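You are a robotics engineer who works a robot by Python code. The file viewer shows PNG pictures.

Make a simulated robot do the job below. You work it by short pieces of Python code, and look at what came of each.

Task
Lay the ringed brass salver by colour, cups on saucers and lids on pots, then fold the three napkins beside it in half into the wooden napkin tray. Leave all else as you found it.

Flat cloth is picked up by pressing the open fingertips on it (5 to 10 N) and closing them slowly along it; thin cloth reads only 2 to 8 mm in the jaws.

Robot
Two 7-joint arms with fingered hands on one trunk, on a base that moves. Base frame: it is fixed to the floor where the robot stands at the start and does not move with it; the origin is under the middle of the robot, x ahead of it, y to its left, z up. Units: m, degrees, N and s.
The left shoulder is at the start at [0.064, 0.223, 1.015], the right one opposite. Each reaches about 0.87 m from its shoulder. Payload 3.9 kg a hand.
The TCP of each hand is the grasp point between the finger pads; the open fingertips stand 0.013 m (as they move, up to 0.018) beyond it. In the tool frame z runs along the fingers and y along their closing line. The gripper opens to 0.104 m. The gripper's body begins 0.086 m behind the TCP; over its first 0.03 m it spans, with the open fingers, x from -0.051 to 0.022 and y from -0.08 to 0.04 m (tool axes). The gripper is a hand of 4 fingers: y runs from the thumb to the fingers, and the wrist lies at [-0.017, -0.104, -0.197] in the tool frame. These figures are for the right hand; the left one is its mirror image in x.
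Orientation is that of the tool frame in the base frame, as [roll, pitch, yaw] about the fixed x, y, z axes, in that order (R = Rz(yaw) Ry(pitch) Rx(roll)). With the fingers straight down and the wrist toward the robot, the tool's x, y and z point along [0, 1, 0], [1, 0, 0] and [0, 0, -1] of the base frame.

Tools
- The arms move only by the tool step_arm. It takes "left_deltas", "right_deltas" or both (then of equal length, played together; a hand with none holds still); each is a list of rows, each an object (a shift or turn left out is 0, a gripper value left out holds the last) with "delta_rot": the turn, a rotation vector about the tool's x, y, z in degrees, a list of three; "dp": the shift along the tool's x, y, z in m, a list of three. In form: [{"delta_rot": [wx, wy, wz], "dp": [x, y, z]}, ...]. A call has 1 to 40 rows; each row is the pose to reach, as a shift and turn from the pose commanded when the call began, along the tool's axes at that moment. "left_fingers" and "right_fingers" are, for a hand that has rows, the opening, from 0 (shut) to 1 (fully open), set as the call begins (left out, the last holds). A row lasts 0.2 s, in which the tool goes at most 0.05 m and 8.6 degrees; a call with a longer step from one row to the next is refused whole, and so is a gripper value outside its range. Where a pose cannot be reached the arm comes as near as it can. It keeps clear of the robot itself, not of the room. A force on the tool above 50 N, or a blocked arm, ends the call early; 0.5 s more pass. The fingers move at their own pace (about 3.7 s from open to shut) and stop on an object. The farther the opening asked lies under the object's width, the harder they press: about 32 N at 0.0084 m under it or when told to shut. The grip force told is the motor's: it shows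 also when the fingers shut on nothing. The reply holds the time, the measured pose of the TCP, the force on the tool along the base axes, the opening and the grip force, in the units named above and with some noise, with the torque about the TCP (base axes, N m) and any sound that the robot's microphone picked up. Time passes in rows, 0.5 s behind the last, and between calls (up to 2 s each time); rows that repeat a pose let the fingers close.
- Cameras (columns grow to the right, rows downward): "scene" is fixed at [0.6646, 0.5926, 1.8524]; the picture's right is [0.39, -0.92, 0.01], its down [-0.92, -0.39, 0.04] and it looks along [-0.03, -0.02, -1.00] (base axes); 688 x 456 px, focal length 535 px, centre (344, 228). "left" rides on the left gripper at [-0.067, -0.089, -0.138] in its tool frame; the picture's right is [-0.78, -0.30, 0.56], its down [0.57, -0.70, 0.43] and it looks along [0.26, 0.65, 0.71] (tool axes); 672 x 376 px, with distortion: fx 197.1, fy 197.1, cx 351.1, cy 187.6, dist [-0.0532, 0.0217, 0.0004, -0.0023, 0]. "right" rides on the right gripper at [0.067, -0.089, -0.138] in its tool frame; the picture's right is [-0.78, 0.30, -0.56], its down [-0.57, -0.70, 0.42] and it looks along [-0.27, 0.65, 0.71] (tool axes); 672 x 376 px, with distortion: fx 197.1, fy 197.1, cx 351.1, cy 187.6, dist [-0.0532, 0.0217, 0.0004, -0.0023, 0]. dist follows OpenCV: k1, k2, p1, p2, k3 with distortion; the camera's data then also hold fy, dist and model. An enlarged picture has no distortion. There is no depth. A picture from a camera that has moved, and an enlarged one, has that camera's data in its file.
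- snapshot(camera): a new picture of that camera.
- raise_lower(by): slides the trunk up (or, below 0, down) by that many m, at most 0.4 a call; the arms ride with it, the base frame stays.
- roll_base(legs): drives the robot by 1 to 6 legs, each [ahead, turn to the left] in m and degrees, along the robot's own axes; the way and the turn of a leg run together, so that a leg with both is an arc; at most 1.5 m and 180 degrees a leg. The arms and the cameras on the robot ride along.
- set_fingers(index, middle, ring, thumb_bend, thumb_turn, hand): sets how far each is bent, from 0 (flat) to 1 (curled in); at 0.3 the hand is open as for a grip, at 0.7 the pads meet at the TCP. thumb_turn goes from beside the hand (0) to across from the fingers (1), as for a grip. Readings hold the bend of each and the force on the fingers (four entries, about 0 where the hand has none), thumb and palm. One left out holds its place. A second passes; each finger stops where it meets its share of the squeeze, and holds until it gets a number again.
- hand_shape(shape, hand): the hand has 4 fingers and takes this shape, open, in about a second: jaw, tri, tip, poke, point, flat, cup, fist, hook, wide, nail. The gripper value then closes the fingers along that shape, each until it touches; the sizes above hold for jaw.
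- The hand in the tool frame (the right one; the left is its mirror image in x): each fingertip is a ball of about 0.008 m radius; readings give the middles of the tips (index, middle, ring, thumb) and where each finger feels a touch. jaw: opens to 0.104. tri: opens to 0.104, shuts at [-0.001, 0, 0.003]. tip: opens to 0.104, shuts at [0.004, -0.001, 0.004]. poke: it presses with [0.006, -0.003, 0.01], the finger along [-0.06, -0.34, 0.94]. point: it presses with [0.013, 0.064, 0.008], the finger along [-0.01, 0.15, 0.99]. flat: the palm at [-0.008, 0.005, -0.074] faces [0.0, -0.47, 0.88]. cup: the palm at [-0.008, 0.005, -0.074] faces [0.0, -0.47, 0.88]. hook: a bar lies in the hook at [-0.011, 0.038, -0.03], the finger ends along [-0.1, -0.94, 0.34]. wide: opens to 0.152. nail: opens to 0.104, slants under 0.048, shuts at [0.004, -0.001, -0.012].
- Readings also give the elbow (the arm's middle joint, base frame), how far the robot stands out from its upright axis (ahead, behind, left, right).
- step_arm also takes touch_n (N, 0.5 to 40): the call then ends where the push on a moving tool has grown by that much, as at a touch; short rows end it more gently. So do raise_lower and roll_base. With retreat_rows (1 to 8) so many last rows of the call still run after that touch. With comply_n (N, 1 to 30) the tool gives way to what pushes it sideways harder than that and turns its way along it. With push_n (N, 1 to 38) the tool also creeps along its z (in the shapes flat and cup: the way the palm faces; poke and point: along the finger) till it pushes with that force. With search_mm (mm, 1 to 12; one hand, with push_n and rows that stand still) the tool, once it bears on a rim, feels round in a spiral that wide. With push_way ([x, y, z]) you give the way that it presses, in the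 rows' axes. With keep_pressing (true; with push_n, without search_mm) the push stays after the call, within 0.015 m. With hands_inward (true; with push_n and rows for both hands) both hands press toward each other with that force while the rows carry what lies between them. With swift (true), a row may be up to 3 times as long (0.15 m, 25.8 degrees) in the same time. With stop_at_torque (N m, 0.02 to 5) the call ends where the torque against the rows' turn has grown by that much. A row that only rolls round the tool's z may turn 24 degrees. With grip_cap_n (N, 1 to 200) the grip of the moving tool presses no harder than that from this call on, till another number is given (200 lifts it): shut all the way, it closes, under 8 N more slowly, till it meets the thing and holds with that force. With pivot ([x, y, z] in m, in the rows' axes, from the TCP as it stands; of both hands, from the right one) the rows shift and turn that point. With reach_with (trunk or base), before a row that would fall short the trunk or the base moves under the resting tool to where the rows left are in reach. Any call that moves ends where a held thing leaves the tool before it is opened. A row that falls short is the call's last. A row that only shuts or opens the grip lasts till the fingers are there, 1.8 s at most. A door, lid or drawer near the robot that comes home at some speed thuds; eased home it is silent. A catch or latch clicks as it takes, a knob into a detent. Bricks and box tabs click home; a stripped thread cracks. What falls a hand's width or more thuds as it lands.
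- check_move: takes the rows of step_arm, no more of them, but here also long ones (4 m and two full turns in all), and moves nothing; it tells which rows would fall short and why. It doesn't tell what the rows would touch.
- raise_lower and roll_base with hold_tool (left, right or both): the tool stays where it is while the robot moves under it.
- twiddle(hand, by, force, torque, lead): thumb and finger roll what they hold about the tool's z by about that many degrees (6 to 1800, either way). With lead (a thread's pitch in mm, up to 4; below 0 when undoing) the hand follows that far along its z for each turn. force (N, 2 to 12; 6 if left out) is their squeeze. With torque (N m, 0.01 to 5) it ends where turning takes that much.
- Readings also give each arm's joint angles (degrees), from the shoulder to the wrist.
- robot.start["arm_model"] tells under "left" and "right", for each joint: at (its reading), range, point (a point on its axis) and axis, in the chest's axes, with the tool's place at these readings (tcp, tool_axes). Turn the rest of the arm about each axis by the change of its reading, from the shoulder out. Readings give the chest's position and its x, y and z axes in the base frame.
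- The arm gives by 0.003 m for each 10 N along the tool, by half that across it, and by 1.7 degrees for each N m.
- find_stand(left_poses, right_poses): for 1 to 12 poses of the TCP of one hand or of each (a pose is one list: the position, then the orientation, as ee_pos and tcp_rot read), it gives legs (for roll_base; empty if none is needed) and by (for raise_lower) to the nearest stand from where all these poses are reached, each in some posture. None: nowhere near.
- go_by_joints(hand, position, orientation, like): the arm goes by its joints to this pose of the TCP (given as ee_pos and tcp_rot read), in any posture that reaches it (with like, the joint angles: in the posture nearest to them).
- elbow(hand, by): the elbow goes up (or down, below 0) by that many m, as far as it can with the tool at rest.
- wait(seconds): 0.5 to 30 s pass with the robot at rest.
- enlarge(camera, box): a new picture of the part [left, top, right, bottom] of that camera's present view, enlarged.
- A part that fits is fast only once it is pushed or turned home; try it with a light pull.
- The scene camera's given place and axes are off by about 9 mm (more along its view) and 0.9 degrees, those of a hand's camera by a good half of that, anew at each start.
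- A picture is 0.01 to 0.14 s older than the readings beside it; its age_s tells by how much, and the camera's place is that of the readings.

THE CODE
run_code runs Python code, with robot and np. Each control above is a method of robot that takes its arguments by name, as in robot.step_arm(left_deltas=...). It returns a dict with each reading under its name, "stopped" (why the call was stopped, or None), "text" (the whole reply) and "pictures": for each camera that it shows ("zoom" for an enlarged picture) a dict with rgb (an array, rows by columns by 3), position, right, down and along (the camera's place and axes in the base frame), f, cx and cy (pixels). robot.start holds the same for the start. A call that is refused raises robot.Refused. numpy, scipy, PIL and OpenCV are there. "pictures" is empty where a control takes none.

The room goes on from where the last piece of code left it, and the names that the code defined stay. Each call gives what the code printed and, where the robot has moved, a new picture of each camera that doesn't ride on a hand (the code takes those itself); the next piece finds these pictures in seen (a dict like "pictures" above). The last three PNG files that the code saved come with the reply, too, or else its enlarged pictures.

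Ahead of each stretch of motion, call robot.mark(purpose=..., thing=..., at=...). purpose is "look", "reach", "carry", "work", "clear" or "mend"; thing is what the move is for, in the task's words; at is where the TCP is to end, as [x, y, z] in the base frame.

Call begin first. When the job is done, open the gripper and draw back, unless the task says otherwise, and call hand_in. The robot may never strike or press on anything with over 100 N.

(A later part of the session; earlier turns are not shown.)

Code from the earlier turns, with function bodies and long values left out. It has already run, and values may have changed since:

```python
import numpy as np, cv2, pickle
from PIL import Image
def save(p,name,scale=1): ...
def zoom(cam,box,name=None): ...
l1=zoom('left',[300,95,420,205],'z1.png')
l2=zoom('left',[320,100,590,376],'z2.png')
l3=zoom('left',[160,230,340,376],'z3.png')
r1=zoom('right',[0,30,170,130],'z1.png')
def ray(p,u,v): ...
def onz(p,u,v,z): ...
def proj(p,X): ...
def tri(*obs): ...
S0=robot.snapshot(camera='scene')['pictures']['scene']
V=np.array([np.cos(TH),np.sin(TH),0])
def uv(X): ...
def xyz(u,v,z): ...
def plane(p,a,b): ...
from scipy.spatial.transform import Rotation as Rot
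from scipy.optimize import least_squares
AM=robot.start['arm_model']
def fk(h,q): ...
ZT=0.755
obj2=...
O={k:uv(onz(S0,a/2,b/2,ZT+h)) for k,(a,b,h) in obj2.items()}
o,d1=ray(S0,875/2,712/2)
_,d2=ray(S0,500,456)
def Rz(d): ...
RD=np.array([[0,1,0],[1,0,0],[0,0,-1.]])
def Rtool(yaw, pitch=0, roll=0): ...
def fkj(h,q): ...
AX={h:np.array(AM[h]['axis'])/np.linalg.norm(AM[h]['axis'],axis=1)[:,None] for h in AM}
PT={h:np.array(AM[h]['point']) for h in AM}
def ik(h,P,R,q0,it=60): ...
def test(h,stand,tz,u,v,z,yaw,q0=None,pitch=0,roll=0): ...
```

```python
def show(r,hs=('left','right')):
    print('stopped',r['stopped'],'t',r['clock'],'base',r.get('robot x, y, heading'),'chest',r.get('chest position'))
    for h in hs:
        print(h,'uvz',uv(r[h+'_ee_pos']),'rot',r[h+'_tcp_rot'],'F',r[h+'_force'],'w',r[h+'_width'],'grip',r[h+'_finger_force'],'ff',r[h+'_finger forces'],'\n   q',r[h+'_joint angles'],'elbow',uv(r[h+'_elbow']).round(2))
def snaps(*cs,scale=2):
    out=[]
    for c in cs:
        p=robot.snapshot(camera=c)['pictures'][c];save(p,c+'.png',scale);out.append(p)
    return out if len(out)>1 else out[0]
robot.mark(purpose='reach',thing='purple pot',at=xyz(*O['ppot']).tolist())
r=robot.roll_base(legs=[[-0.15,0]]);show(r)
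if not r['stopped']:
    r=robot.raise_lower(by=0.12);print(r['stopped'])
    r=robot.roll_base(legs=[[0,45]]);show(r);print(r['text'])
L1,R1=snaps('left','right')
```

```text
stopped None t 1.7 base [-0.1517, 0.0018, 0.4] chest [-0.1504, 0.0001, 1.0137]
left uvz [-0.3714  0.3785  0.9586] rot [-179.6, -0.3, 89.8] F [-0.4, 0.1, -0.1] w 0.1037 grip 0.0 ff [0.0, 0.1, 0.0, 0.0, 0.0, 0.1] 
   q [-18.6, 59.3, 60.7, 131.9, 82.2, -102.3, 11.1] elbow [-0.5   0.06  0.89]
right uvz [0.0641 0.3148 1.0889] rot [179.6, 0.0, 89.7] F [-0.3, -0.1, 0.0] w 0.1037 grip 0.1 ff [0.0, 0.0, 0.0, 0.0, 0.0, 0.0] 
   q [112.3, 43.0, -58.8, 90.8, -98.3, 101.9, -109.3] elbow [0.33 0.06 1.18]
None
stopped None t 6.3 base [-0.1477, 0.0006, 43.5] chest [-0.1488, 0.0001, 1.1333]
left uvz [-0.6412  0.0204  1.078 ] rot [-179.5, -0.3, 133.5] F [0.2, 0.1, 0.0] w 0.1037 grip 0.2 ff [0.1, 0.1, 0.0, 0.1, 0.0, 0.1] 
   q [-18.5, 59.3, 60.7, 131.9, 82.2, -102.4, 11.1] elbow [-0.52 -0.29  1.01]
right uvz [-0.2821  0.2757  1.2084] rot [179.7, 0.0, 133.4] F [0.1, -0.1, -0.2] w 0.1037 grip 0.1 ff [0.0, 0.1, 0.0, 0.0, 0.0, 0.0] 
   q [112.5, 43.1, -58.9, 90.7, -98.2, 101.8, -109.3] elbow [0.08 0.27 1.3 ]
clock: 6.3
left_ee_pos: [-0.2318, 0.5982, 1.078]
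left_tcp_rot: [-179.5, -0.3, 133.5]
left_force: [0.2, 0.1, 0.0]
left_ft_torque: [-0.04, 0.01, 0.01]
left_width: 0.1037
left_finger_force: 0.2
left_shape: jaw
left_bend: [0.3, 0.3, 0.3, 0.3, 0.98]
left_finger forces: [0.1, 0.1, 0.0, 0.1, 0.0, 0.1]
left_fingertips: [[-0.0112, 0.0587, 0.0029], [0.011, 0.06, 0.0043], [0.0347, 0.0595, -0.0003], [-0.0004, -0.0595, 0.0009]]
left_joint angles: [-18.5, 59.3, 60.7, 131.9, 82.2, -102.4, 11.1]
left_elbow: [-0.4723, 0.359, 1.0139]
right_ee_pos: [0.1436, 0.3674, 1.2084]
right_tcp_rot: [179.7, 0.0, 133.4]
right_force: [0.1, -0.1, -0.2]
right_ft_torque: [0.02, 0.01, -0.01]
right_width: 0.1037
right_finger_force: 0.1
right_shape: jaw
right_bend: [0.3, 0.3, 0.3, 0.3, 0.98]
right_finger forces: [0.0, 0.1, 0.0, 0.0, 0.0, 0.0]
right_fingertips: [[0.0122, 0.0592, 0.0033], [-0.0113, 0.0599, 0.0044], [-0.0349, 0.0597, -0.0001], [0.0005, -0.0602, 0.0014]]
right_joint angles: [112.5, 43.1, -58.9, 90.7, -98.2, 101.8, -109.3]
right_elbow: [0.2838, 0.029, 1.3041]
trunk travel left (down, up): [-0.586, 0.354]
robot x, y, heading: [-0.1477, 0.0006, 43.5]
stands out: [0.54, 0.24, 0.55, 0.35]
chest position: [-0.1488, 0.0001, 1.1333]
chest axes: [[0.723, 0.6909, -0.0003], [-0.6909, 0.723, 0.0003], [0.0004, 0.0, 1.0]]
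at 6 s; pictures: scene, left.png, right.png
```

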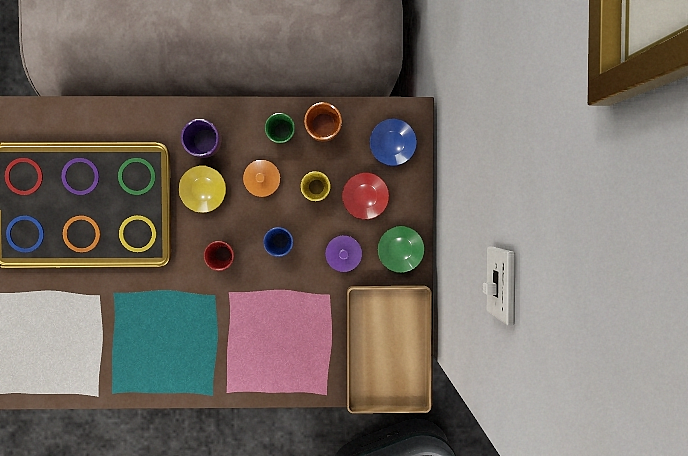

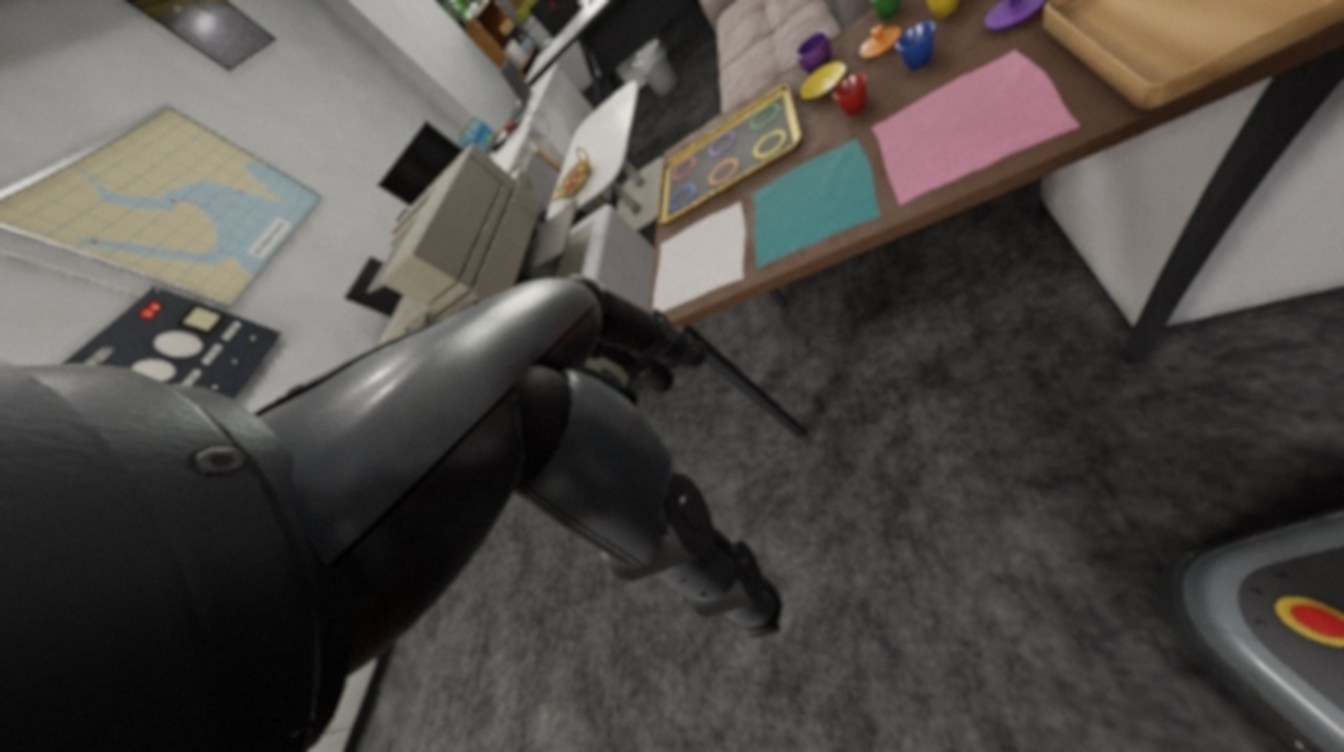

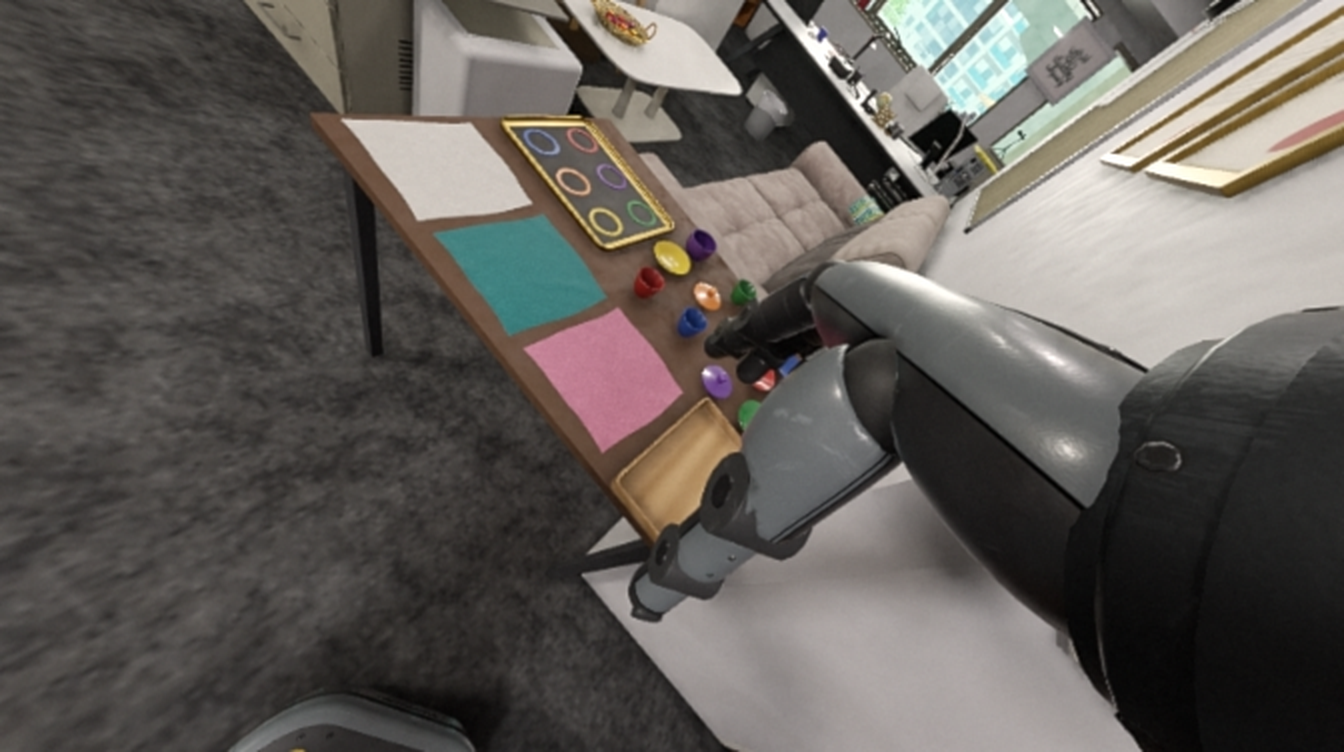

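```python
for px in [(377,355),(340,110),(245,5),(582,573)]: print('R floor',px,uv(onz(R1,px[0]/2,px[1]/2,0)))
for px in [(805,434),(1135,360),(390,655),(355,750)]: print('L floor',px,uv(onz(L1,px[0]/2,px[1]/2,0)))
print('table corner',uv(onz(R1,311/2,113/2,0.755)),uv(onz(R1,607/2,118/2,0.755)))
X,e=tri((R1,575/2,68/2),(L1,610/2,205/2));print('copier box corner',uv(X),e)
X,e=tri((R1,463/2,50/2),(L1,583/2,228/2));print('copier box corner',uv(X),e)
a=zoom('right',[150,40,400,180],'z1.png');b=zoom('left',[300,0,540,170],'z2.png');c=zoom('right',[305,105,385,205],'z3.png')
R1a,L1b,R1c=a,b,c
```

```text
R floor (377, 355) [-0.9504  0.48    0.    ]
R floor (340, 110) [-1.9029  0.8918  0.    ]
R floor (245, 5) [-2.35    0.8747  0.    ]
R floor (582, 573) [-0.0398  0.5402  0.    ]
L floor (805, 434) [-0.9445  0.4549  0.    ]
L floor (1135, 360) [-0.1076  0.4436  0.    ]
L floor (390, 655) [-3.4695 -0.2804  0.    ]
L floor (355, 750) [-3.4926 -0.6654  0.    ]
table corner [-1.0032  0.4446  0.755 ] [-1.0014  1.0864  0.755 ]
copier box corner [-1.4409  1.4068  0.5674] [0.0108, 0.0108]
copier box corner [-1.1059  0.7335  0.8397] [0.0211, 0.0211]
at 6 s; pictures: z1.png, z2.png, z3.png
```

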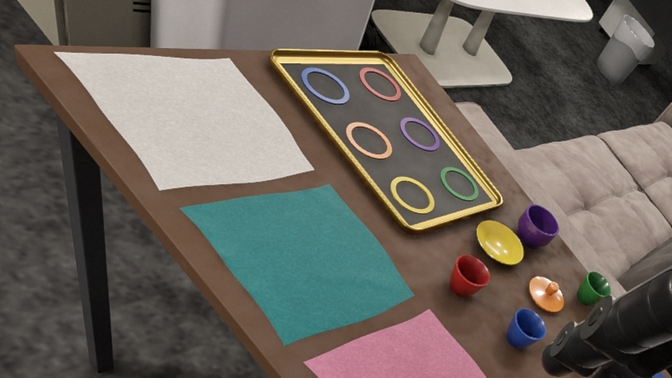

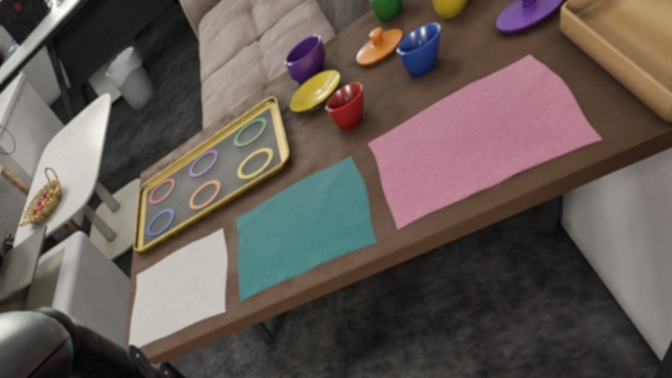

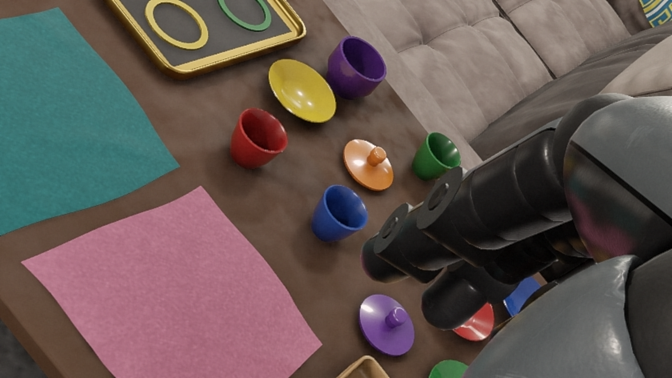

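```python
R1d=zoom('right',[295,100,385,155],'z1.png')
R1e=zoom('right',[245,50,345,130],'z2.png')
R1f=zoom('right',[300,135,390,205],'z3.png')
```

```text
at 6 s; pictures: z1.png, z2.png, z3.png
```

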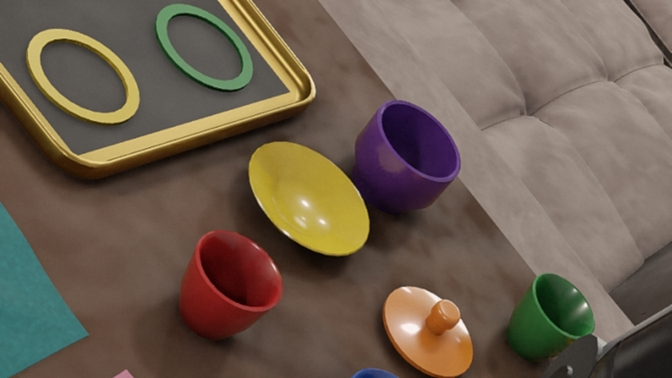

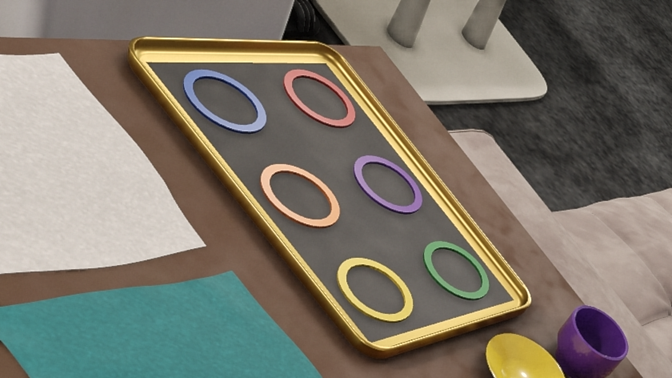

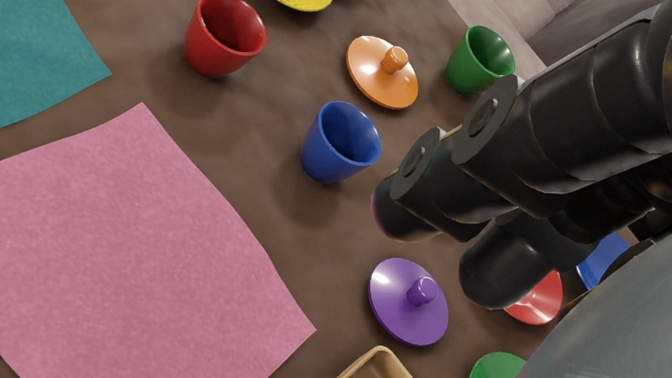

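```python
def sim_legs(x,y,h,legs):
    for d,t in legs:
        n=50
        for i in range(n):
            hm=np.radians(h+t/n/2);x+=d/n*np.cos(hm);y+=d/n*np.sin(hm);h+=t/n
    return x,y,h
tg=xyz(-0.63,0.22,0)
f=lambda p:np.array(sim_legs(-0.1488,0.0001,43.6,[[0.15,p[0]],[p[1],0],[0.15,-p[0]]])[:2])-tg[:2]
p=least_squares(f,[45,0.4]).x;print(p)
r=robot.roll_base(legs=[[0.15,float(p[0])],[float(p[1]),0],[0.15,-float(p[0])]]);show(r);print(uv(r['chest position']),r['stands out'])
L2,R2=snaps('left','right')
```

```text
[47.4449  0.3969]
stopped None t 13.2 base [-0.0551, 0.6591, 46.2] chest [-0.0584, 0.6624, 1.133]
left uvz [-1.2218  0.3385  1.0782] rot [-179.6, -0.3, 135.8] F [-0.2, -0.1, -0.1] w 0.1037 grip 0.0 ff [0.0, 0.1, 0.0, 0.0, 0.0, 0.0] 
   q [-18.5, 59.3, 60.7, 131.8, 82.2, -102.5, 11.1] elbow [-1.08  0.03  1.01]
right uvz [-0.8732  0.6081  1.2085] rot [179.6, 0.1, 135.7] F [0.1, 0.2, -0.1] w 0.1037 grip 0.0 ff [0.0, 0.0, 0.0, 0.0, 0.0, 0.1] 
   q [112.5, 43.1, -58.9, 90.8, -98.2, 101.8, -109.3] elbow [-0.51  0.62  1.3 ]
[-0.6326  0.2051  1.133 ] [0.54, 0.24, 0.55, 0.35]
at 13 s; pictures: scene, left.png, right.png
```

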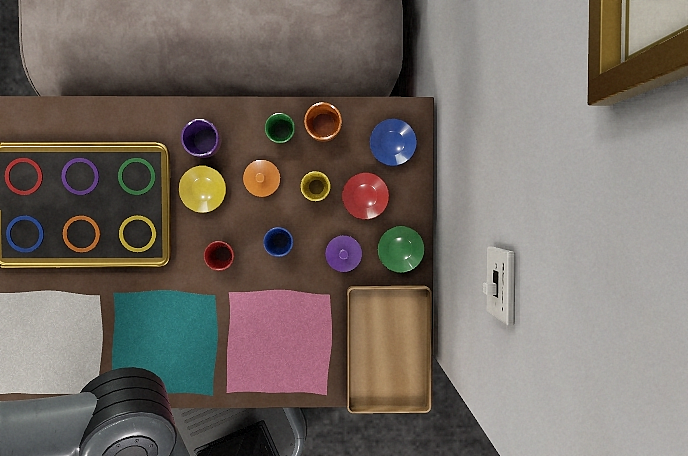

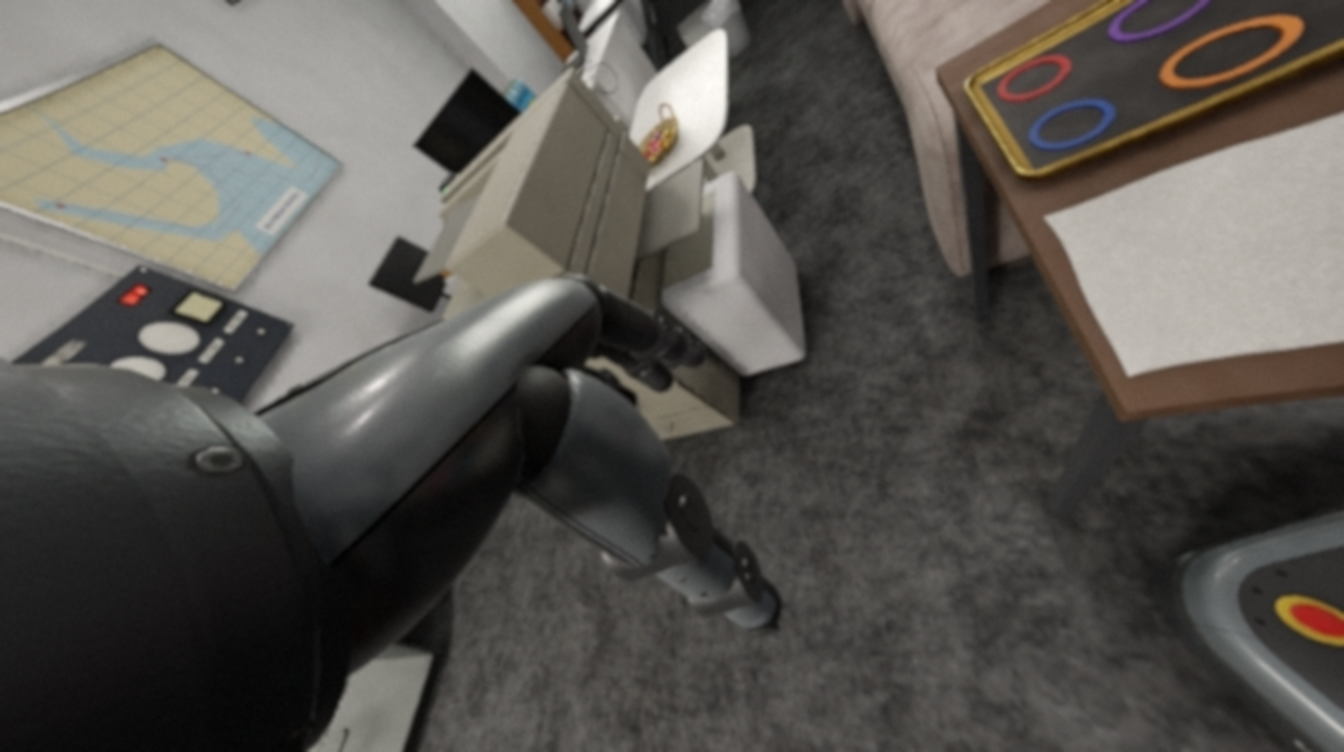

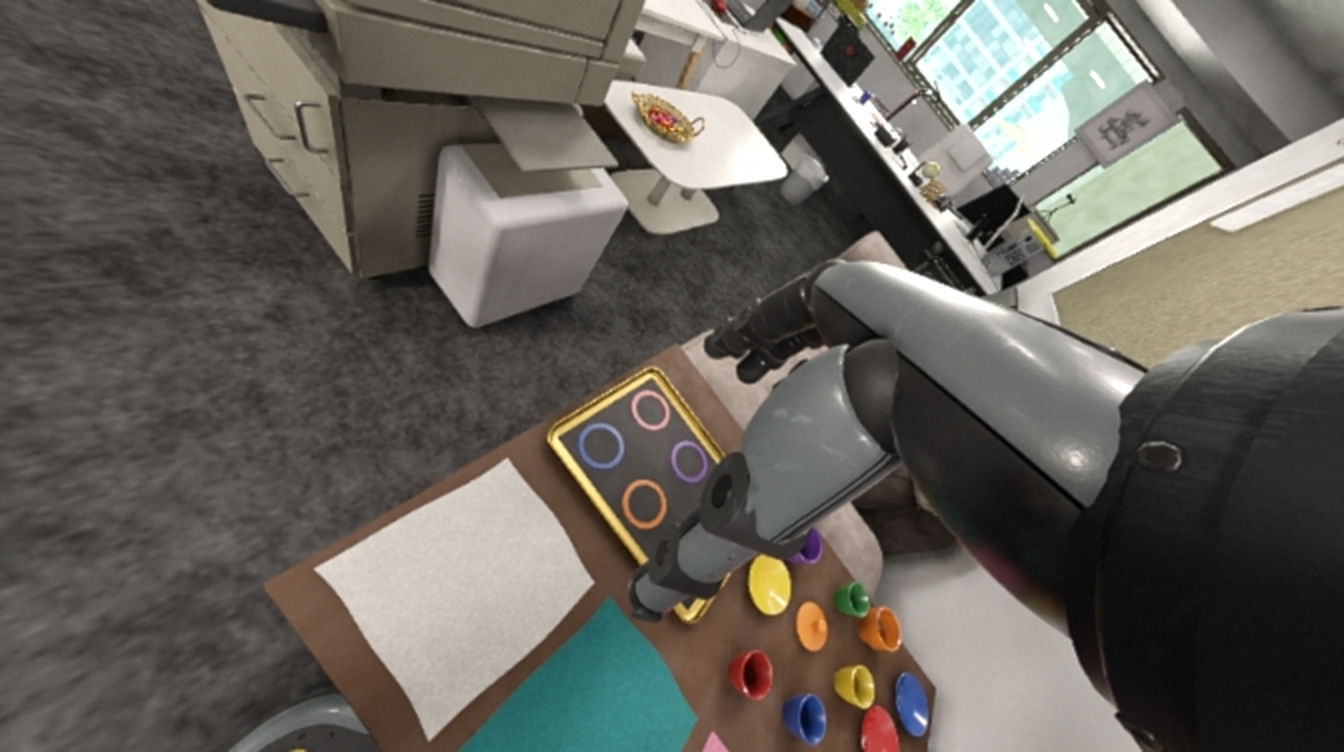

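```python
R2a=zoom('right',[260,170,380,280],'z1.png')
R2b=zoom('right',[350,260,480,376],'z2.png')
R2c=zoom('right',[120,215,360,376],'z3.png')
L2a=zoom('left',[460,0,672,220]);save(L2a,'l2a.png')
```

```text
at 13 s; pictures: z2.png, z3.png, l2a.png
```

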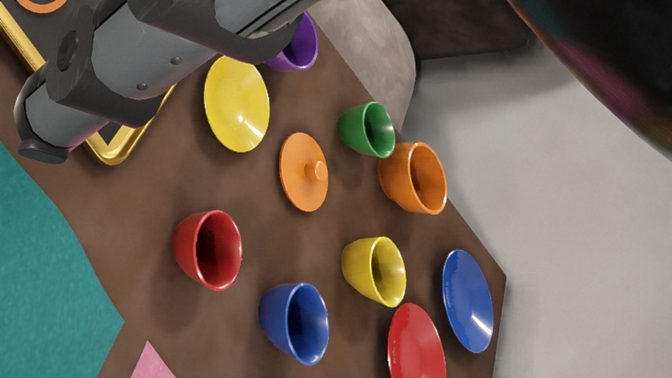

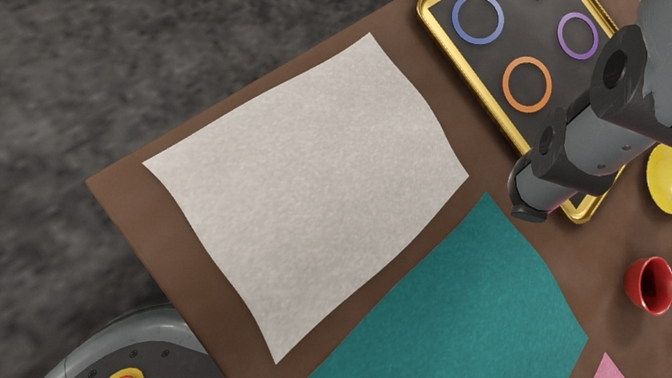

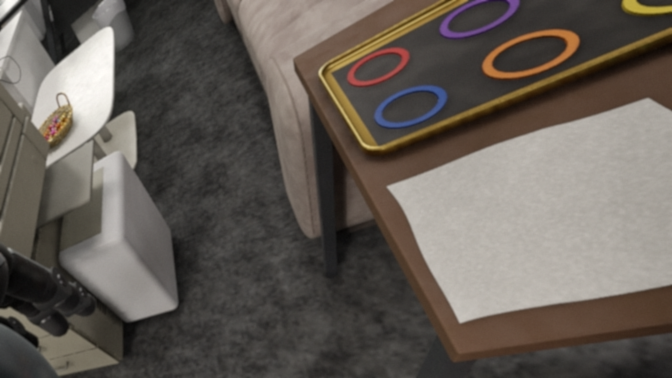

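View /workdir/runs/start0/z1.png

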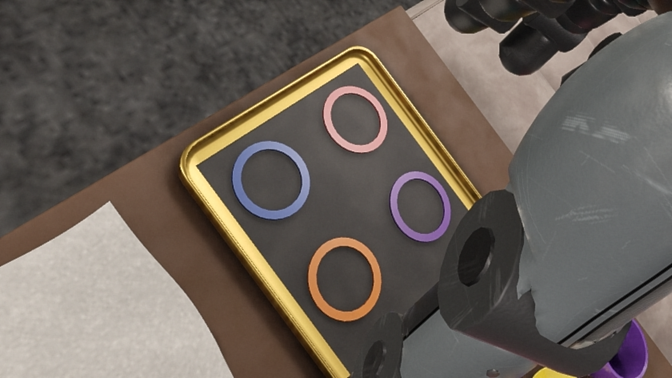

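```python
from scipy.ndimage import map_coordinates,gaussian_filter
def szoom(cx,cy,half=38,cam='scene'):
    W,H=(688,456) if cam=='scene' else (672,376)
    l=int(np.clip(round(cx-half),0,W-2*half));t=int(np.clip(round(cy-half),0,H-2*half))
    return zoom(cam,[l,t,l+2*half,t+2*half])
def lab(p): return gaussian_filter(cv2.cvtColor(p['rgb'],cv2.COLOR_RGB2LAB).astype(float)*[0.5,1,1],(1,1,0))
def fit_circle3(p,c,z,r0,dr=0.006,it=3,fixr=False,im=None):
    # fits a level circle at height z to the strongest colour edge
    if im is None: im=lab(p)
    c=np.array(c[:2],float);r=r0
    th=np.linspace(0,2*np.pi,120,endpoint=False);D=np.stack([np.cos(th),np.sin(th)],1)
    for k in range(it):
        rs=r+np.linspace(-dr,dr,49)
        pts=c+D[:,None,:]*rs[None,:,None];X=np.concatenate([pts,np.full(pts.shape[:2]+(1,),z)],2).reshape(-1,3)
        px=proj(p,X);val=np.stack([map_coordinates(im[...,j],[px[:,1]-.5,px[:,0]-.5],order=1,mode='nearest') for j in range(3)],1).reshape(len(th),len(rs),3)
        g=np.linalg.norm(val[:,2:]-val[:,:-2],axis=2);j=g.argmax(1);E=c+D*rs[1:-1][j][:,None]
        s=least_squares(lambda q:np.linalg.norm(E-q[:2],axis=1)-(r0 if fixr else q[2]),[*c,r],loss='cauchy',f_scale=0.0004)
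        c=s.x[:2];r=r0 if fixr else s.x[2];dr=max(dr*0.5,0.002)
    return np.array([*c,z]),r,float(np.mean(abs(s.fun)<0.0006))
def circ(c,r,n=60):
    th=np.linspace(0,2*np.pi,n);return np.array(c)+np.stack([np.cos(th)*r,np.sin(th)*r,0*th],1)
def draw(im,p,X,col=(255,255,255),sc=1):
    px=proj(p,X)*sc-0.5;cv2.polylines(im,[np.round(px*16).astype(np.int32)],False,col,1,cv2.LINE_AA,4)
R0r=dict(pot=.037,cup=.029,sau=.048,lid=.038,ring=.038)
SZ={};FIT={};tiles=[]
for k in O:
    X=xyz(*O[k]);px=proj(S0,X)[0];p=szoom(*px);SZ[k]=p
    c,rr,q=fit_circle3(p,X,X[2],R0r[k[1:]],dr=0.004);FIT[k]=(c,rr);print(k,uv(c),round(rr,4),round(q,2))
    im=p['rgb'].copy();draw(im,p,circ(c,rr));cc=proj(p,c)[0].astype(int)
    tiles.append(cv2.getRectSubPix(im,(320,320),(float(cc[0]),float(cc[1]))))
Image.fromarray(np.vstack([np.hstack(tiles[i:i+6]) for i in (0,6,12)])).save('t.png')
```

```text
ppot [-0.5551  0.9775  0.825 ] 0.0355 0.88
gcup [-0.4034  0.9975  0.815 ] 0.0287 1.0
opot [-0.3198  1.009   0.825 ] 0.0354 0.95
bsau [-0.1804  0.9757  0.77  ] 0.0471 0.92
ysau [-0.5653  0.8814  0.77  ] 0.0473 0.95
olid [-0.4464  0.9035  0.765 ] 0.0371 1.0
ycup [-0.3349  0.8854  0.815 ] 0.0287 1.0
rsau [-0.2359  0.8675  0.77  ] 0.0471 0.93
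rcup [-0.5231  0.7505  0.815 ] 0.0287 0.93
bcup [-0.4076  0.7773  0.815 ] 0.0287 0.93
plid [-0.2802  0.7501  0.765 ] 0.0371 1.0
gsau [-0.1638  0.7595  0.77  ] 0.047 1.0
rring [-0.9287  0.9075  0.763 ] 0.0374 1.0
pring [-0.8143  0.9076  0.763 ] 0.0373 1.0
gring [-0.7001  0.9076  0.763 ] 0.0372 1.0
bring [-0.9286  0.7906  0.763 ] 0.0374 0.99
oring [-0.8142  0.7908  0.763 ] 0.0373 0.99
yring [-0.7     0.7909  0.763 ] 0.0373 1.0
at 13 s; pictures: t.png
```

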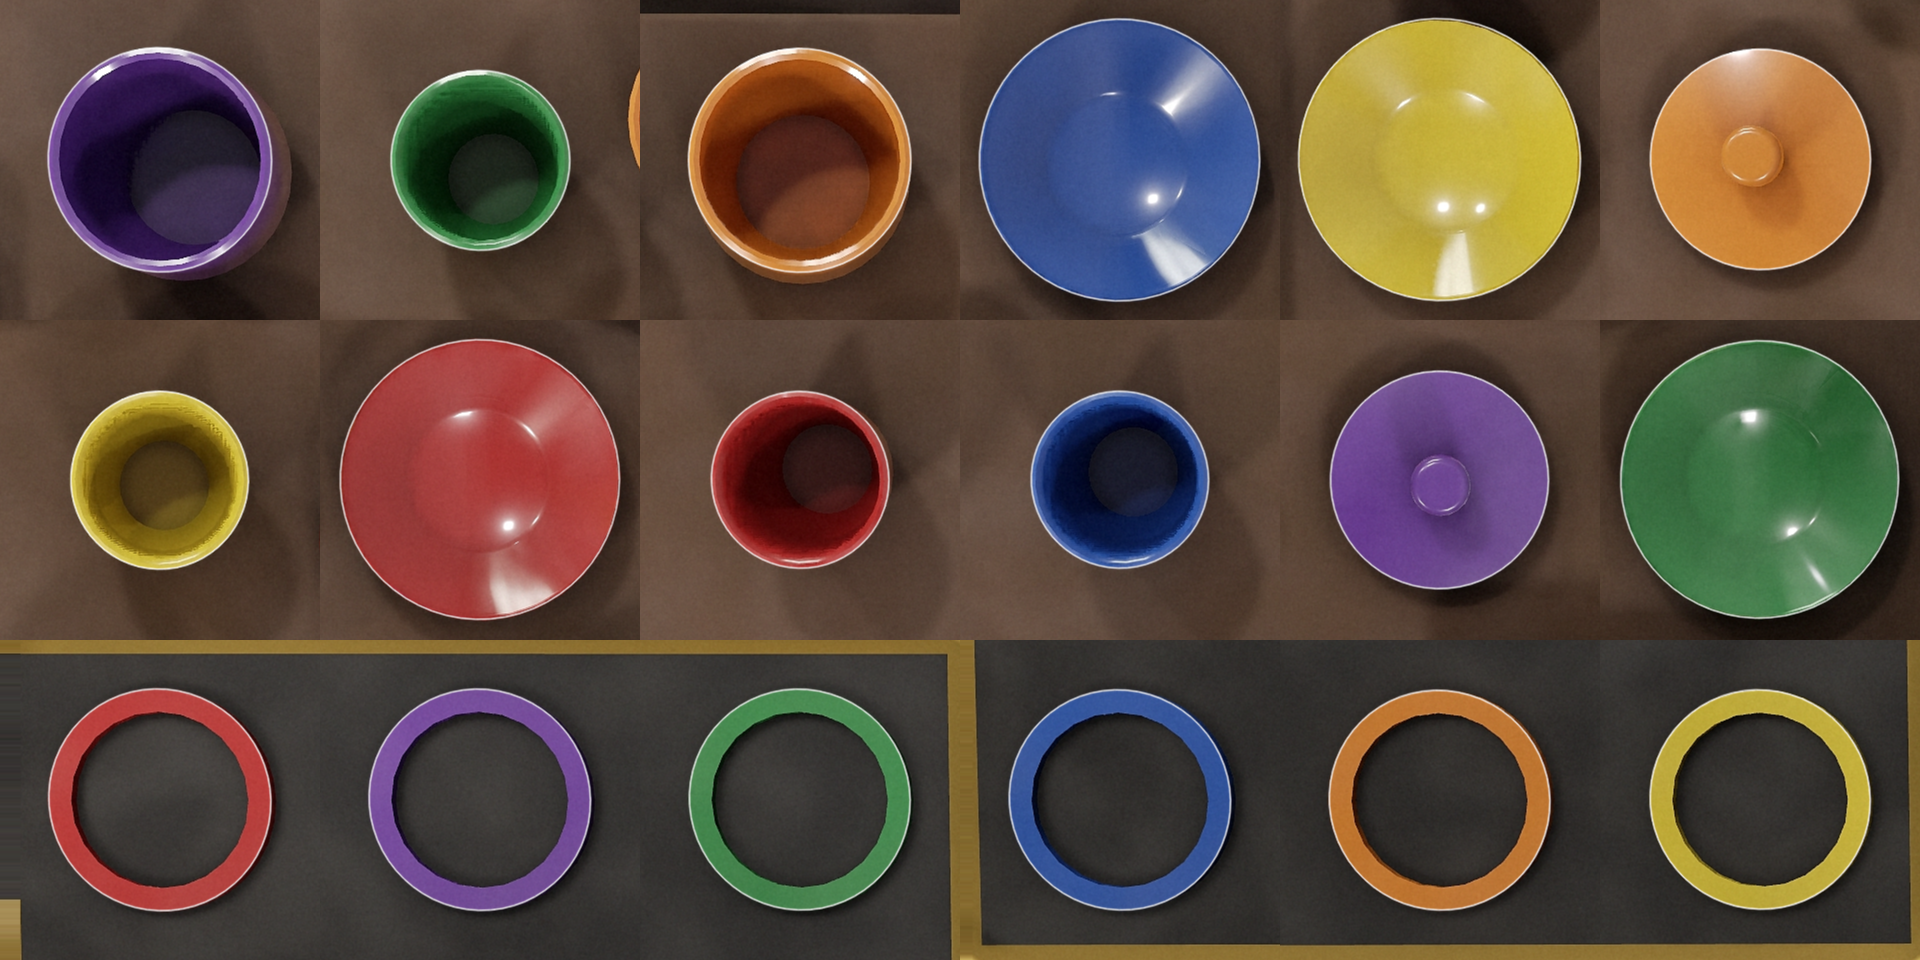

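```python
OBS=[]  # (view name, picture, point name, u, v, sigma px)
def add(view,p,d,s=1.5):
    for k,(a,b) in d.items(): OBS.append((view,p,k,a,b,s))
for k in FIT:
    px=proj(SZ[k],FIT[k][0])[0];add('S',SZ[k],{k:px},1.0)
add('S',S0,{k:(a/2,b/2) for k,(a,b) in dict(wTR=(199,590),wBR=(198,793),tTL=(228,587),tTR=(431,590),tBR=(426,791),tBL=(224,786),pTL=(458,584),pTR=(660,589),pBL=(454,786),TTR=(867,195)).items()},0.6)
add('R1',R1a,dict(wBL=(55,52),wTL=(229,58),wTR=(314,170),wBR=(159,190),tBL=(180,207),tTL=(330,184),tTR=(414,295),tBR=(285,346),pBL=(304,361),pTL=(430,309),TBL=(15,45)))
add('R1',R1e,dict(bring=(224,100),rring=(320,97),oring=(300,195),pring=(387,184),yring=(375,289),gring=(456,270)))
add('R1',R1c,dict(pBL=(22,262),pTL=(201,186),pTR=(322,345),tTR=(179,166),tTL=(58,8)))
add('R1',R1d,dict(ysau=(309,198),ppot=(421,140),rcup=(240,269),gcup=(564,305),olid=(427,332),oknob=(447,311)))
add('R1',R1f,dict(bcup=(351,135),plid=(408,302),pknob=(428,288)))
add('R2',R2a,dict(bring=(271,180),rring=(355,119),oring=(345,279),pring=(420,206),wTL=(109,201)))
add('R2',R2b,dict(ysau=(237,103),gcup=(380,130),opot=(428,178),olid=(303,172),oknob=(320,171),ycup=(389,271),rcup=(218,250),bcup=(308,323),bsau=(468,301),tTR=(125,321),pTL=(148,341),TTR=(507,277)))
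add('R2',R2c,dict(wBL=(142,163),wTL=(370,32),wTR=(469,176),wBR=(276,364),tTL=(487,191),tTR=(589,337),pTL=(606,351),TBL=(86,181)))
add('L2',L2a,dict(wTL=(387,187),wBL=(460,322),wTR=(648,98),rring=(378,66),bring=(411,106),oring=(531,54),pring=(479,18),TBL=(455,354)))
add('L1',L1b,dict(pTL=(368,144),pTR=(531,55),pBL=(398,228),tTR=(350,157),tBR=(376,242),tBL=(240,301),tTL=(236,219),wTR=(223,229),wBR=(226,315),gring=(251,133),yring=(255,164),oring=(204,194),pring=(203,163),rring=(161,190),bring=(160,222),ysau=(315,91),bcup=(418,40),rcup=(345,96),ppot=(305,50)))
add('L0',l1,dict(TTR=(243,39),gsau=(390,152),bsau=(227,108),plid=(304,293)));add('L0',l2,dict(pTR=(232,147),tTR=(142,265)));add('L0',l3,dict(tTR=(469,165),tTL=(321,354),yring=(325,186),oring=(257,275)))
add('R0',r1,dict(pknob=(199,146)),2)
for k,n,d in (('olid','oknob',(-8,-6)),('plid','pknob',(1,6))): add('S',SZ[k],{n:proj(SZ[k],FIT[k][0])[0]+d},1.5)
def corr(p,c,dv=None):
    # c: rotation vector and shift in the camera's own axes; dv: the same in base axes
    Rc=np.stack([p['right'],p['down'],p['along']],1);q=dict(p)
    R2_=Rc@cv2.Rodrigues(np.array(c[:3],float))[0];pos=np.array(p['position'])+Rc@c[3:]
    if dv is not None: R2_=cv2.Rodrigues(np.array(dv[:3],float))[0]@R2_;pos=pos+dv[3:]
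    q['right'],q['down'],q['along']=R2_.T;q['position']=pos;return q
def grp(k):
    if k[1:] in ('ring','sau','cup','pot','lid','knob'): return k[1:]
    return 'table' if k[0]=='T' else 'nap'
def bundle(OBS,extra=None):
    names=sorted({o[2] for o in OBS});views=sorted({o[0] for o in OBS if o[0]!='S'});G=sorted({grp(k) for k in names})
    X0=np.array([onz(*[(o[1],o[3],o[4]) for o in OBS if o[2]==k][0],0.77) for k in names])
    def un(x):
        C=dict(S=x[:6],L=x[6:12],R=x[12:18]);i=18
        Vw={v:x[i+6*j:i+6*j+6] for j,v in enumerate(views)};i+=6*len(views)
        H={g:x[i+j] for j,g in enumerate(G)};i+=len(G)
        P={k:np.array([x[i+2*j],x[i+2*j+1],H[grp(k)]]) for j,k in enumerate(names)}
        return C,Vw,H,P
    def f(x):
        C,Vw,H,P=un(x);res=[];cache={}
        for v,p,k,a,b,s in OBS:
            if id(p) not in cache: cache[id(p)]=corr(p,C[v[0]],Vw.get(v))
            res+=list((proj(cache[id(p)],P[k])[0]-[a,b])/s)
        res+=list(C['S']/([0.01]*3+[0.006,0.006,0.012]))
        for c in 'LR': res+=list(C[c]/([0.006]*3+[0.004]*3))
        for v in Vw: res+=list(Vw[v]/([0.004]*3+[0.0025]*3))
        res.append((H['nap']-H['table']-0.002)/0.001)
        if extra: res+=extra(C,Vw,H,P)
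        return np.array(res)
    x0=np.r_[np.zeros(18+6*len(views)),[0.77]*len(G),X0[:,:2].ravel()]
    s=least_squares(f,x0,loss='soft_l1',x_scale=0.01)
    print('rms',np.sqrt(np.mean(s.fun[:2*len(OBS)]**2)))
    for i,o in enumerate(OBS):
        if abs(s.fun[2*i:2*i+2]).max()>2.5: print('  out',o[0],o[2],s.fun[2*i:2*i+2])
    return un(s.x)
C,Vw,H,P=bundle(OBS)
print(C,Vw,H,sep='\n')
for k in P: print(k,uv(P[k]))
```

```text
rms 0.418866160542436
{'S': array([ 0.0005,  0.0068,  0.0031,  0.0023, -0.0004, -0.0028]), 'L': array([ 0.0026, -0.0048, -0.0128, -0.0062, -0.0003, -0.0003]), 'R': array([ 0.0033, -0.0053, -0.0002,  0.0002,  0.0051,  0.002 ])}
{'L0': array([ 0.0001, -0.0011, -0.0007,  0.0002,  0.0003,  0.0001]), 'L1': array([ 0.0004, -0.0015,  0.0004, -0.0002,  0.0005,  0.0006]), 'L2': array([-0.    , -0.0002,  0.0024,  0.    ,  0.0001,  0.0002]), 'R0': array([-0.0016,  0.0012,  0.0004, -0.0007, -0.0005, -0.0009]), 'R1': array([ 0.0008,  0.0005,  0.0007, -0.0002,  0.0004, -0.0002]), 'R2': array([ 0.0025,  0.0008,  0.0005,  0.0007, -0.0005,  0.    ])}
{'cup': np.float64(0.8097324205182457), 'knob': np.float64(0.7955677607310554), 'lid': np.float64(0.7713464519759058), 'nap': np.float64(0.7638839902362032), 'pot': np.float64(0.8138295997811137), 'ring': np.float64(0.7706714848666255), 'sau': np.float64(0.7805643941842001), 'table': np.float64(0.7615647592042666)}
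TBL [-0.9953  0.4343  0.7616]
TTR [-0.0869  1.0683  0.7616]
bcup [-0.3991  0.7783  0.8097]
bring [-0.9135  0.7939  0.7707]
bsau [-0.1709  0.9755  0.7806]
gcup [-0.3943  1.      0.8097]
gring [-0.6872  0.9094  0.7707]
gsau [-0.155   0.7606  0.7806]
oknob [-0.4353  0.9054  0.7956]
olid [-0.4357  0.9047  0.7713]
opot [-0.3103  1.0124  0.8138]
oring [-0.8004  0.7937  0.7707]
pBL [-0.512   0.465   0.7639]
pTL [-0.5054  0.6735  0.7639]
pTR [-0.2985  0.6668  0.7639]
pknob [-0.2706  0.7517  0.7956]
plid [-0.2707  0.7515  0.7713]
ppot [-0.5484  0.9809  0.8138]
pring [-0.8003  0.9096  0.7707]
rcup [-0.5154  0.7516  0.8097]
rring [-0.9133  0.9099  0.7707]
rsau [-0.2265  0.8683  0.7806]
tBL [-0.7478  0.4661  0.7639]
tBR [-0.5406  0.4594  0.7639]
tTL [-0.7399  0.6729  0.7639]
tTR [-0.5338  0.6677  0.7639]
wBL [-0.9821  0.4654  0.7639]
wBR [-0.7751  0.459   0.7639]
wTL [-0.9761  0.6744  0.7639]
wTR [-0.7691  0.6685  0.7639]
ycup [-0.3257  0.8869  0.8097]
yring [-0.6874  0.7935  0.7707]
ysau [-0.553   0.8828  0.7806]
at 13 s; pictures: none, as the robot has not moved
```

```python
def chestT(r): return np.array(r['chest position']),np.array(r['chest axes']).T
def ikw(h,r,Pw,Rw,q0):
    c,Rb=chestT(r);q,e,pts=ik(h,Rb.T@(Pw-c),Rb.T@Rw,q0);return q,e,uv(Rb@pts[3]+c)
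def eul(R): return Rot.from_matrix(R).as_euler('xyz',degrees=True).tolist()
def Rof(e): return Rot.from_euler('xyz',e,degrees=True).as_matrix()
c,Rb=chestT(r)
q0=np.array(r['right_joint angles'])
tp=P['ppot']+[0,0,0.14]
q1,e,el=ikw('right',r,tp,Rtool(15),[40,50,-20,70,50,-70,30]);print(q1,e,el)
for s in np.linspace(0,1,11):
    p_,R_,pts=fk('right',q0+(q1-q0)*s)
    print(round(s,1),uv(Rb@p_+c).round(2),'cam',uv(Rb@(p_+R_@[.067,-.089,-.138])+c).round(2),'wrist',uv(Rb@pts[5]+c).round(2),'elbow',uv(Rb@pts[3]+c).round(2))
for k,yaw in [('bsau',-5),('gsau',-10),('opot',-10),('rring',35),('rring',20),('bring',30),('bring',-25),('yring',-25),('gring',-30),('rcup',0)]:
    print(k,yaw,*[np.round(a,3) for a in ikw('right',r,P[k],Rtool(yaw),q1)])
```

```text
[ 38.3966  55.7643 -19.731   90.6683  46.0482 -77.3075  30.9762] 3.7413545449142343e-16 [-0.3292  0.6045  1.0315]
0.0 [-0.87  0.61  1.21] cam [-0.9   0.5   1.35] wrist [-0.82  0.52  1.4 ] elbow [-0.51  0.62  1.3 ]
0.1 [-0.92  0.56  1.22] cam [-0.9   0.52  1.39] wrist [-0.8   0.55  1.4 ] elbow [-0.5   0.64  1.27]
0.2 [-0.95  0.53  1.28] cam [-0.88  0.57  1.43] wrist [-0.78  0.59  1.4 ] elbow [-0.48  0.65  1.24]
0.3 [-0.96  0.55  1.37] cam [-0.84  0.65  1.45] wrist [-0.76  0.63  1.4 ] elbow [-0.47  0.66  1.21]
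0.4 [-0.94  0.63  1.44] cam [-0.8   0.74  1.43] wrist [-0.73  0.68  1.38] elbow [-0.45  0.66  1.18]
0.5 [-0.89  0.76  1.47] cam [-0.75  0.81  1.37] wrist [-0.7   0.73  1.36] elbow [-0.43  0.66  1.15]
0.6 [-0.82  0.89  1.43] cam [-0.71  0.86  1.3 ] wrist [-0.66  0.77  1.33] elbow [-0.41  0.66  1.12]
0.7 [-0.75  1.    1.34] cam [-0.68  0.87  1.23] wrist [-0.63  0.81  1.29] elbow [-0.39  0.65  1.09]
0.8 [-0.67  1.05  1.2 ] cam [-0.65  0.87  1.17] wrist [-0.59  0.85  1.25] elbow [-0.37  0.64  1.07]
0.9 [-0.6   1.04  1.07] cam [-0.62  0.87  1.13] wrist [-0.55  0.87  1.2 ] elbow [-0.35  0.62  1.05]
1.0 [-0.55  0.98  0.95] cam [-0.59  0.88  1.09] wrist [-0.51  0.88  1.15] elbow [-0.33  0.6   1.03]
bsau -5 [ 13.924  63.955  -4.645  57.411  59.863 -47.885   6.626] 0.0 [-0.252  0.532  1.017]
gsau -10 [-41.023  50.415  29.725 107.923  46.848 -50.661  23.259] 0.0 [-0.195  0.307  1.004]
opot -10 [ 22.049  59.17  -13.368  69.719  40.876 -57.7    34.542] 0.0 [-0.283  0.557  1.007]
rring 35 [ 60.443  10.455 -51.768  44.363  33.38  -50.378  35.204] 0.0 [-0.581  0.601  1.008]
rring 20 [ 61.551   7.213 -53.449  40.969  24.668 -55.602  54.215] 0.0 [-0.597  0.593  1.009]
bring 30 [ 46.549  16.621 -55.588  77.664  17.118 -68.228  56.92 ] 0.0 [-0.522  0.585  0.953]
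bring -25 [ 58.766   0.194 -60.203  52.367  16.037 -93.971 106.523] 0.0 [-0.618  0.564  0.989]
yring -25 [  27.149   32.324  -46.64   102.984    5.067 -101.953   96.451] 0.0 [-0.402  0.55   0.919]
gring -30 [ 39.621  26.816 -41.813  76.021   8.709 -91.602  91.236] 0.0 [-0.458  0.588  0.948]
rcup 0 [-11.68   51.477 -14.732 133.502  12.449 -79.765  61.61 ] 0.0 [-0.241  0.42   0.947]
at 13 s; pictures: none, as the robot has not moved
```

```python
robot.mark(purpose='reach',thing='purple pot',at=(P['ppot']+[0,0,-0.02]).tolist())
tp=P['ppot']+[0,0,0.08]
q1,e,el=ikw('right',r,tp,Rtool(0),q1);print(q1,el)
try:
    r=robot.go_by_joints(hand='right',position=tp.tolist(),orientation=eul(Rtool(0)),like=q1.tolist());show(r,['right'])
    R3=snaps('right')
except robot.Refused as ex: print('refused',ex)
```

```text
[ 35.1301  51.5542 -24.5149  89.2974  33.1723 -77.0667  48.4338] [-0.339   0.5963  1.0053]
stopped None t 17.7 base [-0.0551, 0.6591, 46.2] chest [-0.0572, 0.6624, 1.1333]
right uvz [-0.5482  0.9805  0.8936] rot [-179.8, -0.2, 113.0] F [-0.1, 0.3, 0.1] w 0.1037 grip 0.1 ff [0.0, 0.0, 0.0, 0.0, 0.0, 0.1] 
   q [35.0, 51.8, -24.5, 89.5, 33.6, -77.1, 48.5] elbow [-0.34  0.6   1.01]
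at 18 s; pictures: scene, right.png
```

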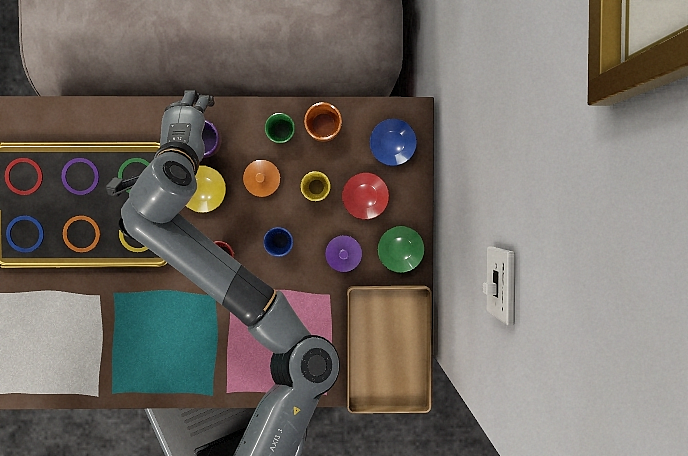

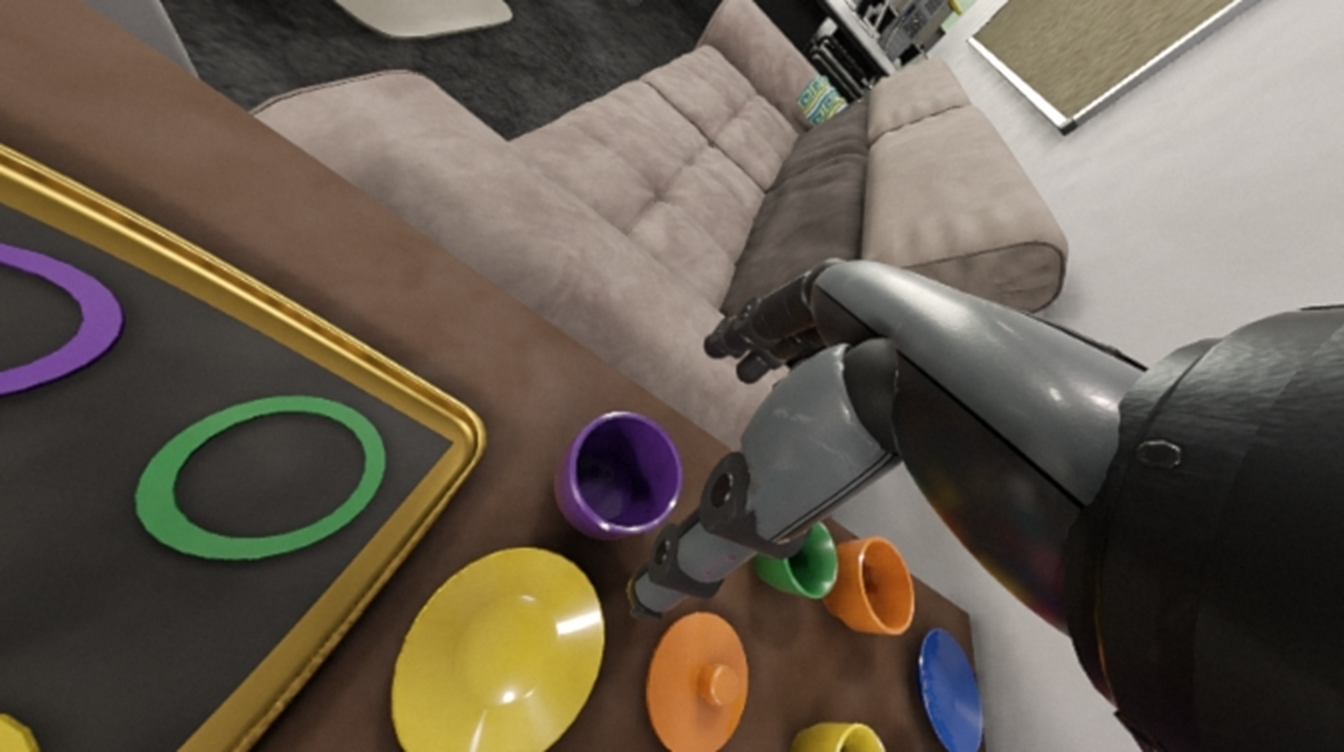

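```python
RAD=dict(pot=.0357,cup=.0288,sau=.0467,lid=.0368,ring=.037,knob=.009)
def tips(r,h='right'): return np.array(r[h+'_ee_pos'])+np.array(r[h+'_fingertips'])@Rof(r[h+'_tcp_rot']).T
def overlay(p,cam,r=None,name='o.png',sc=2,hs=('right',),extra=()):
    q=corr(p,C[cam]);im=cv2.resize(p['rgb'],None,fx=sc,fy=sc,interpolation=cv2.INTER_CUBIC)
    for k,X in P.items():
        if k[1:] in RAD and (X-q['position'])@q['along']>0.06: draw(im,q,circ(X,RAD[k[1:]]),sc=sc)
    for X in extra: draw(im,q,X,(255,255,0),sc)
    if r is not None:
        for h in hs:
            for t in tips(r,h):
                px=proj(q,t)[0]*sc;rad=0.008*q['f']/((t-q['position'])@q['along'])*sc
                cv2.circle(im,(int(px[0]),int(px[1])),int(rad),(0,255,255),1,cv2.LINE_AA)
    Image.fromarray(im).save(name)
a=szoom(188,115);overlay(a,'S',r,'z1.png')
R3a=zoom('right',[260,140,400,320]);overlay(R3a,'R',r,'z2.png',sc=2.5)
R3b=zoom('right',[50,160,320,376]);overlay(R3b,'R',r,'z3.png')
R3c=zoom('right',[310,250,500,376])
```

```text
at 18 s; pictures: z1.png, z2.png, z3.png
```

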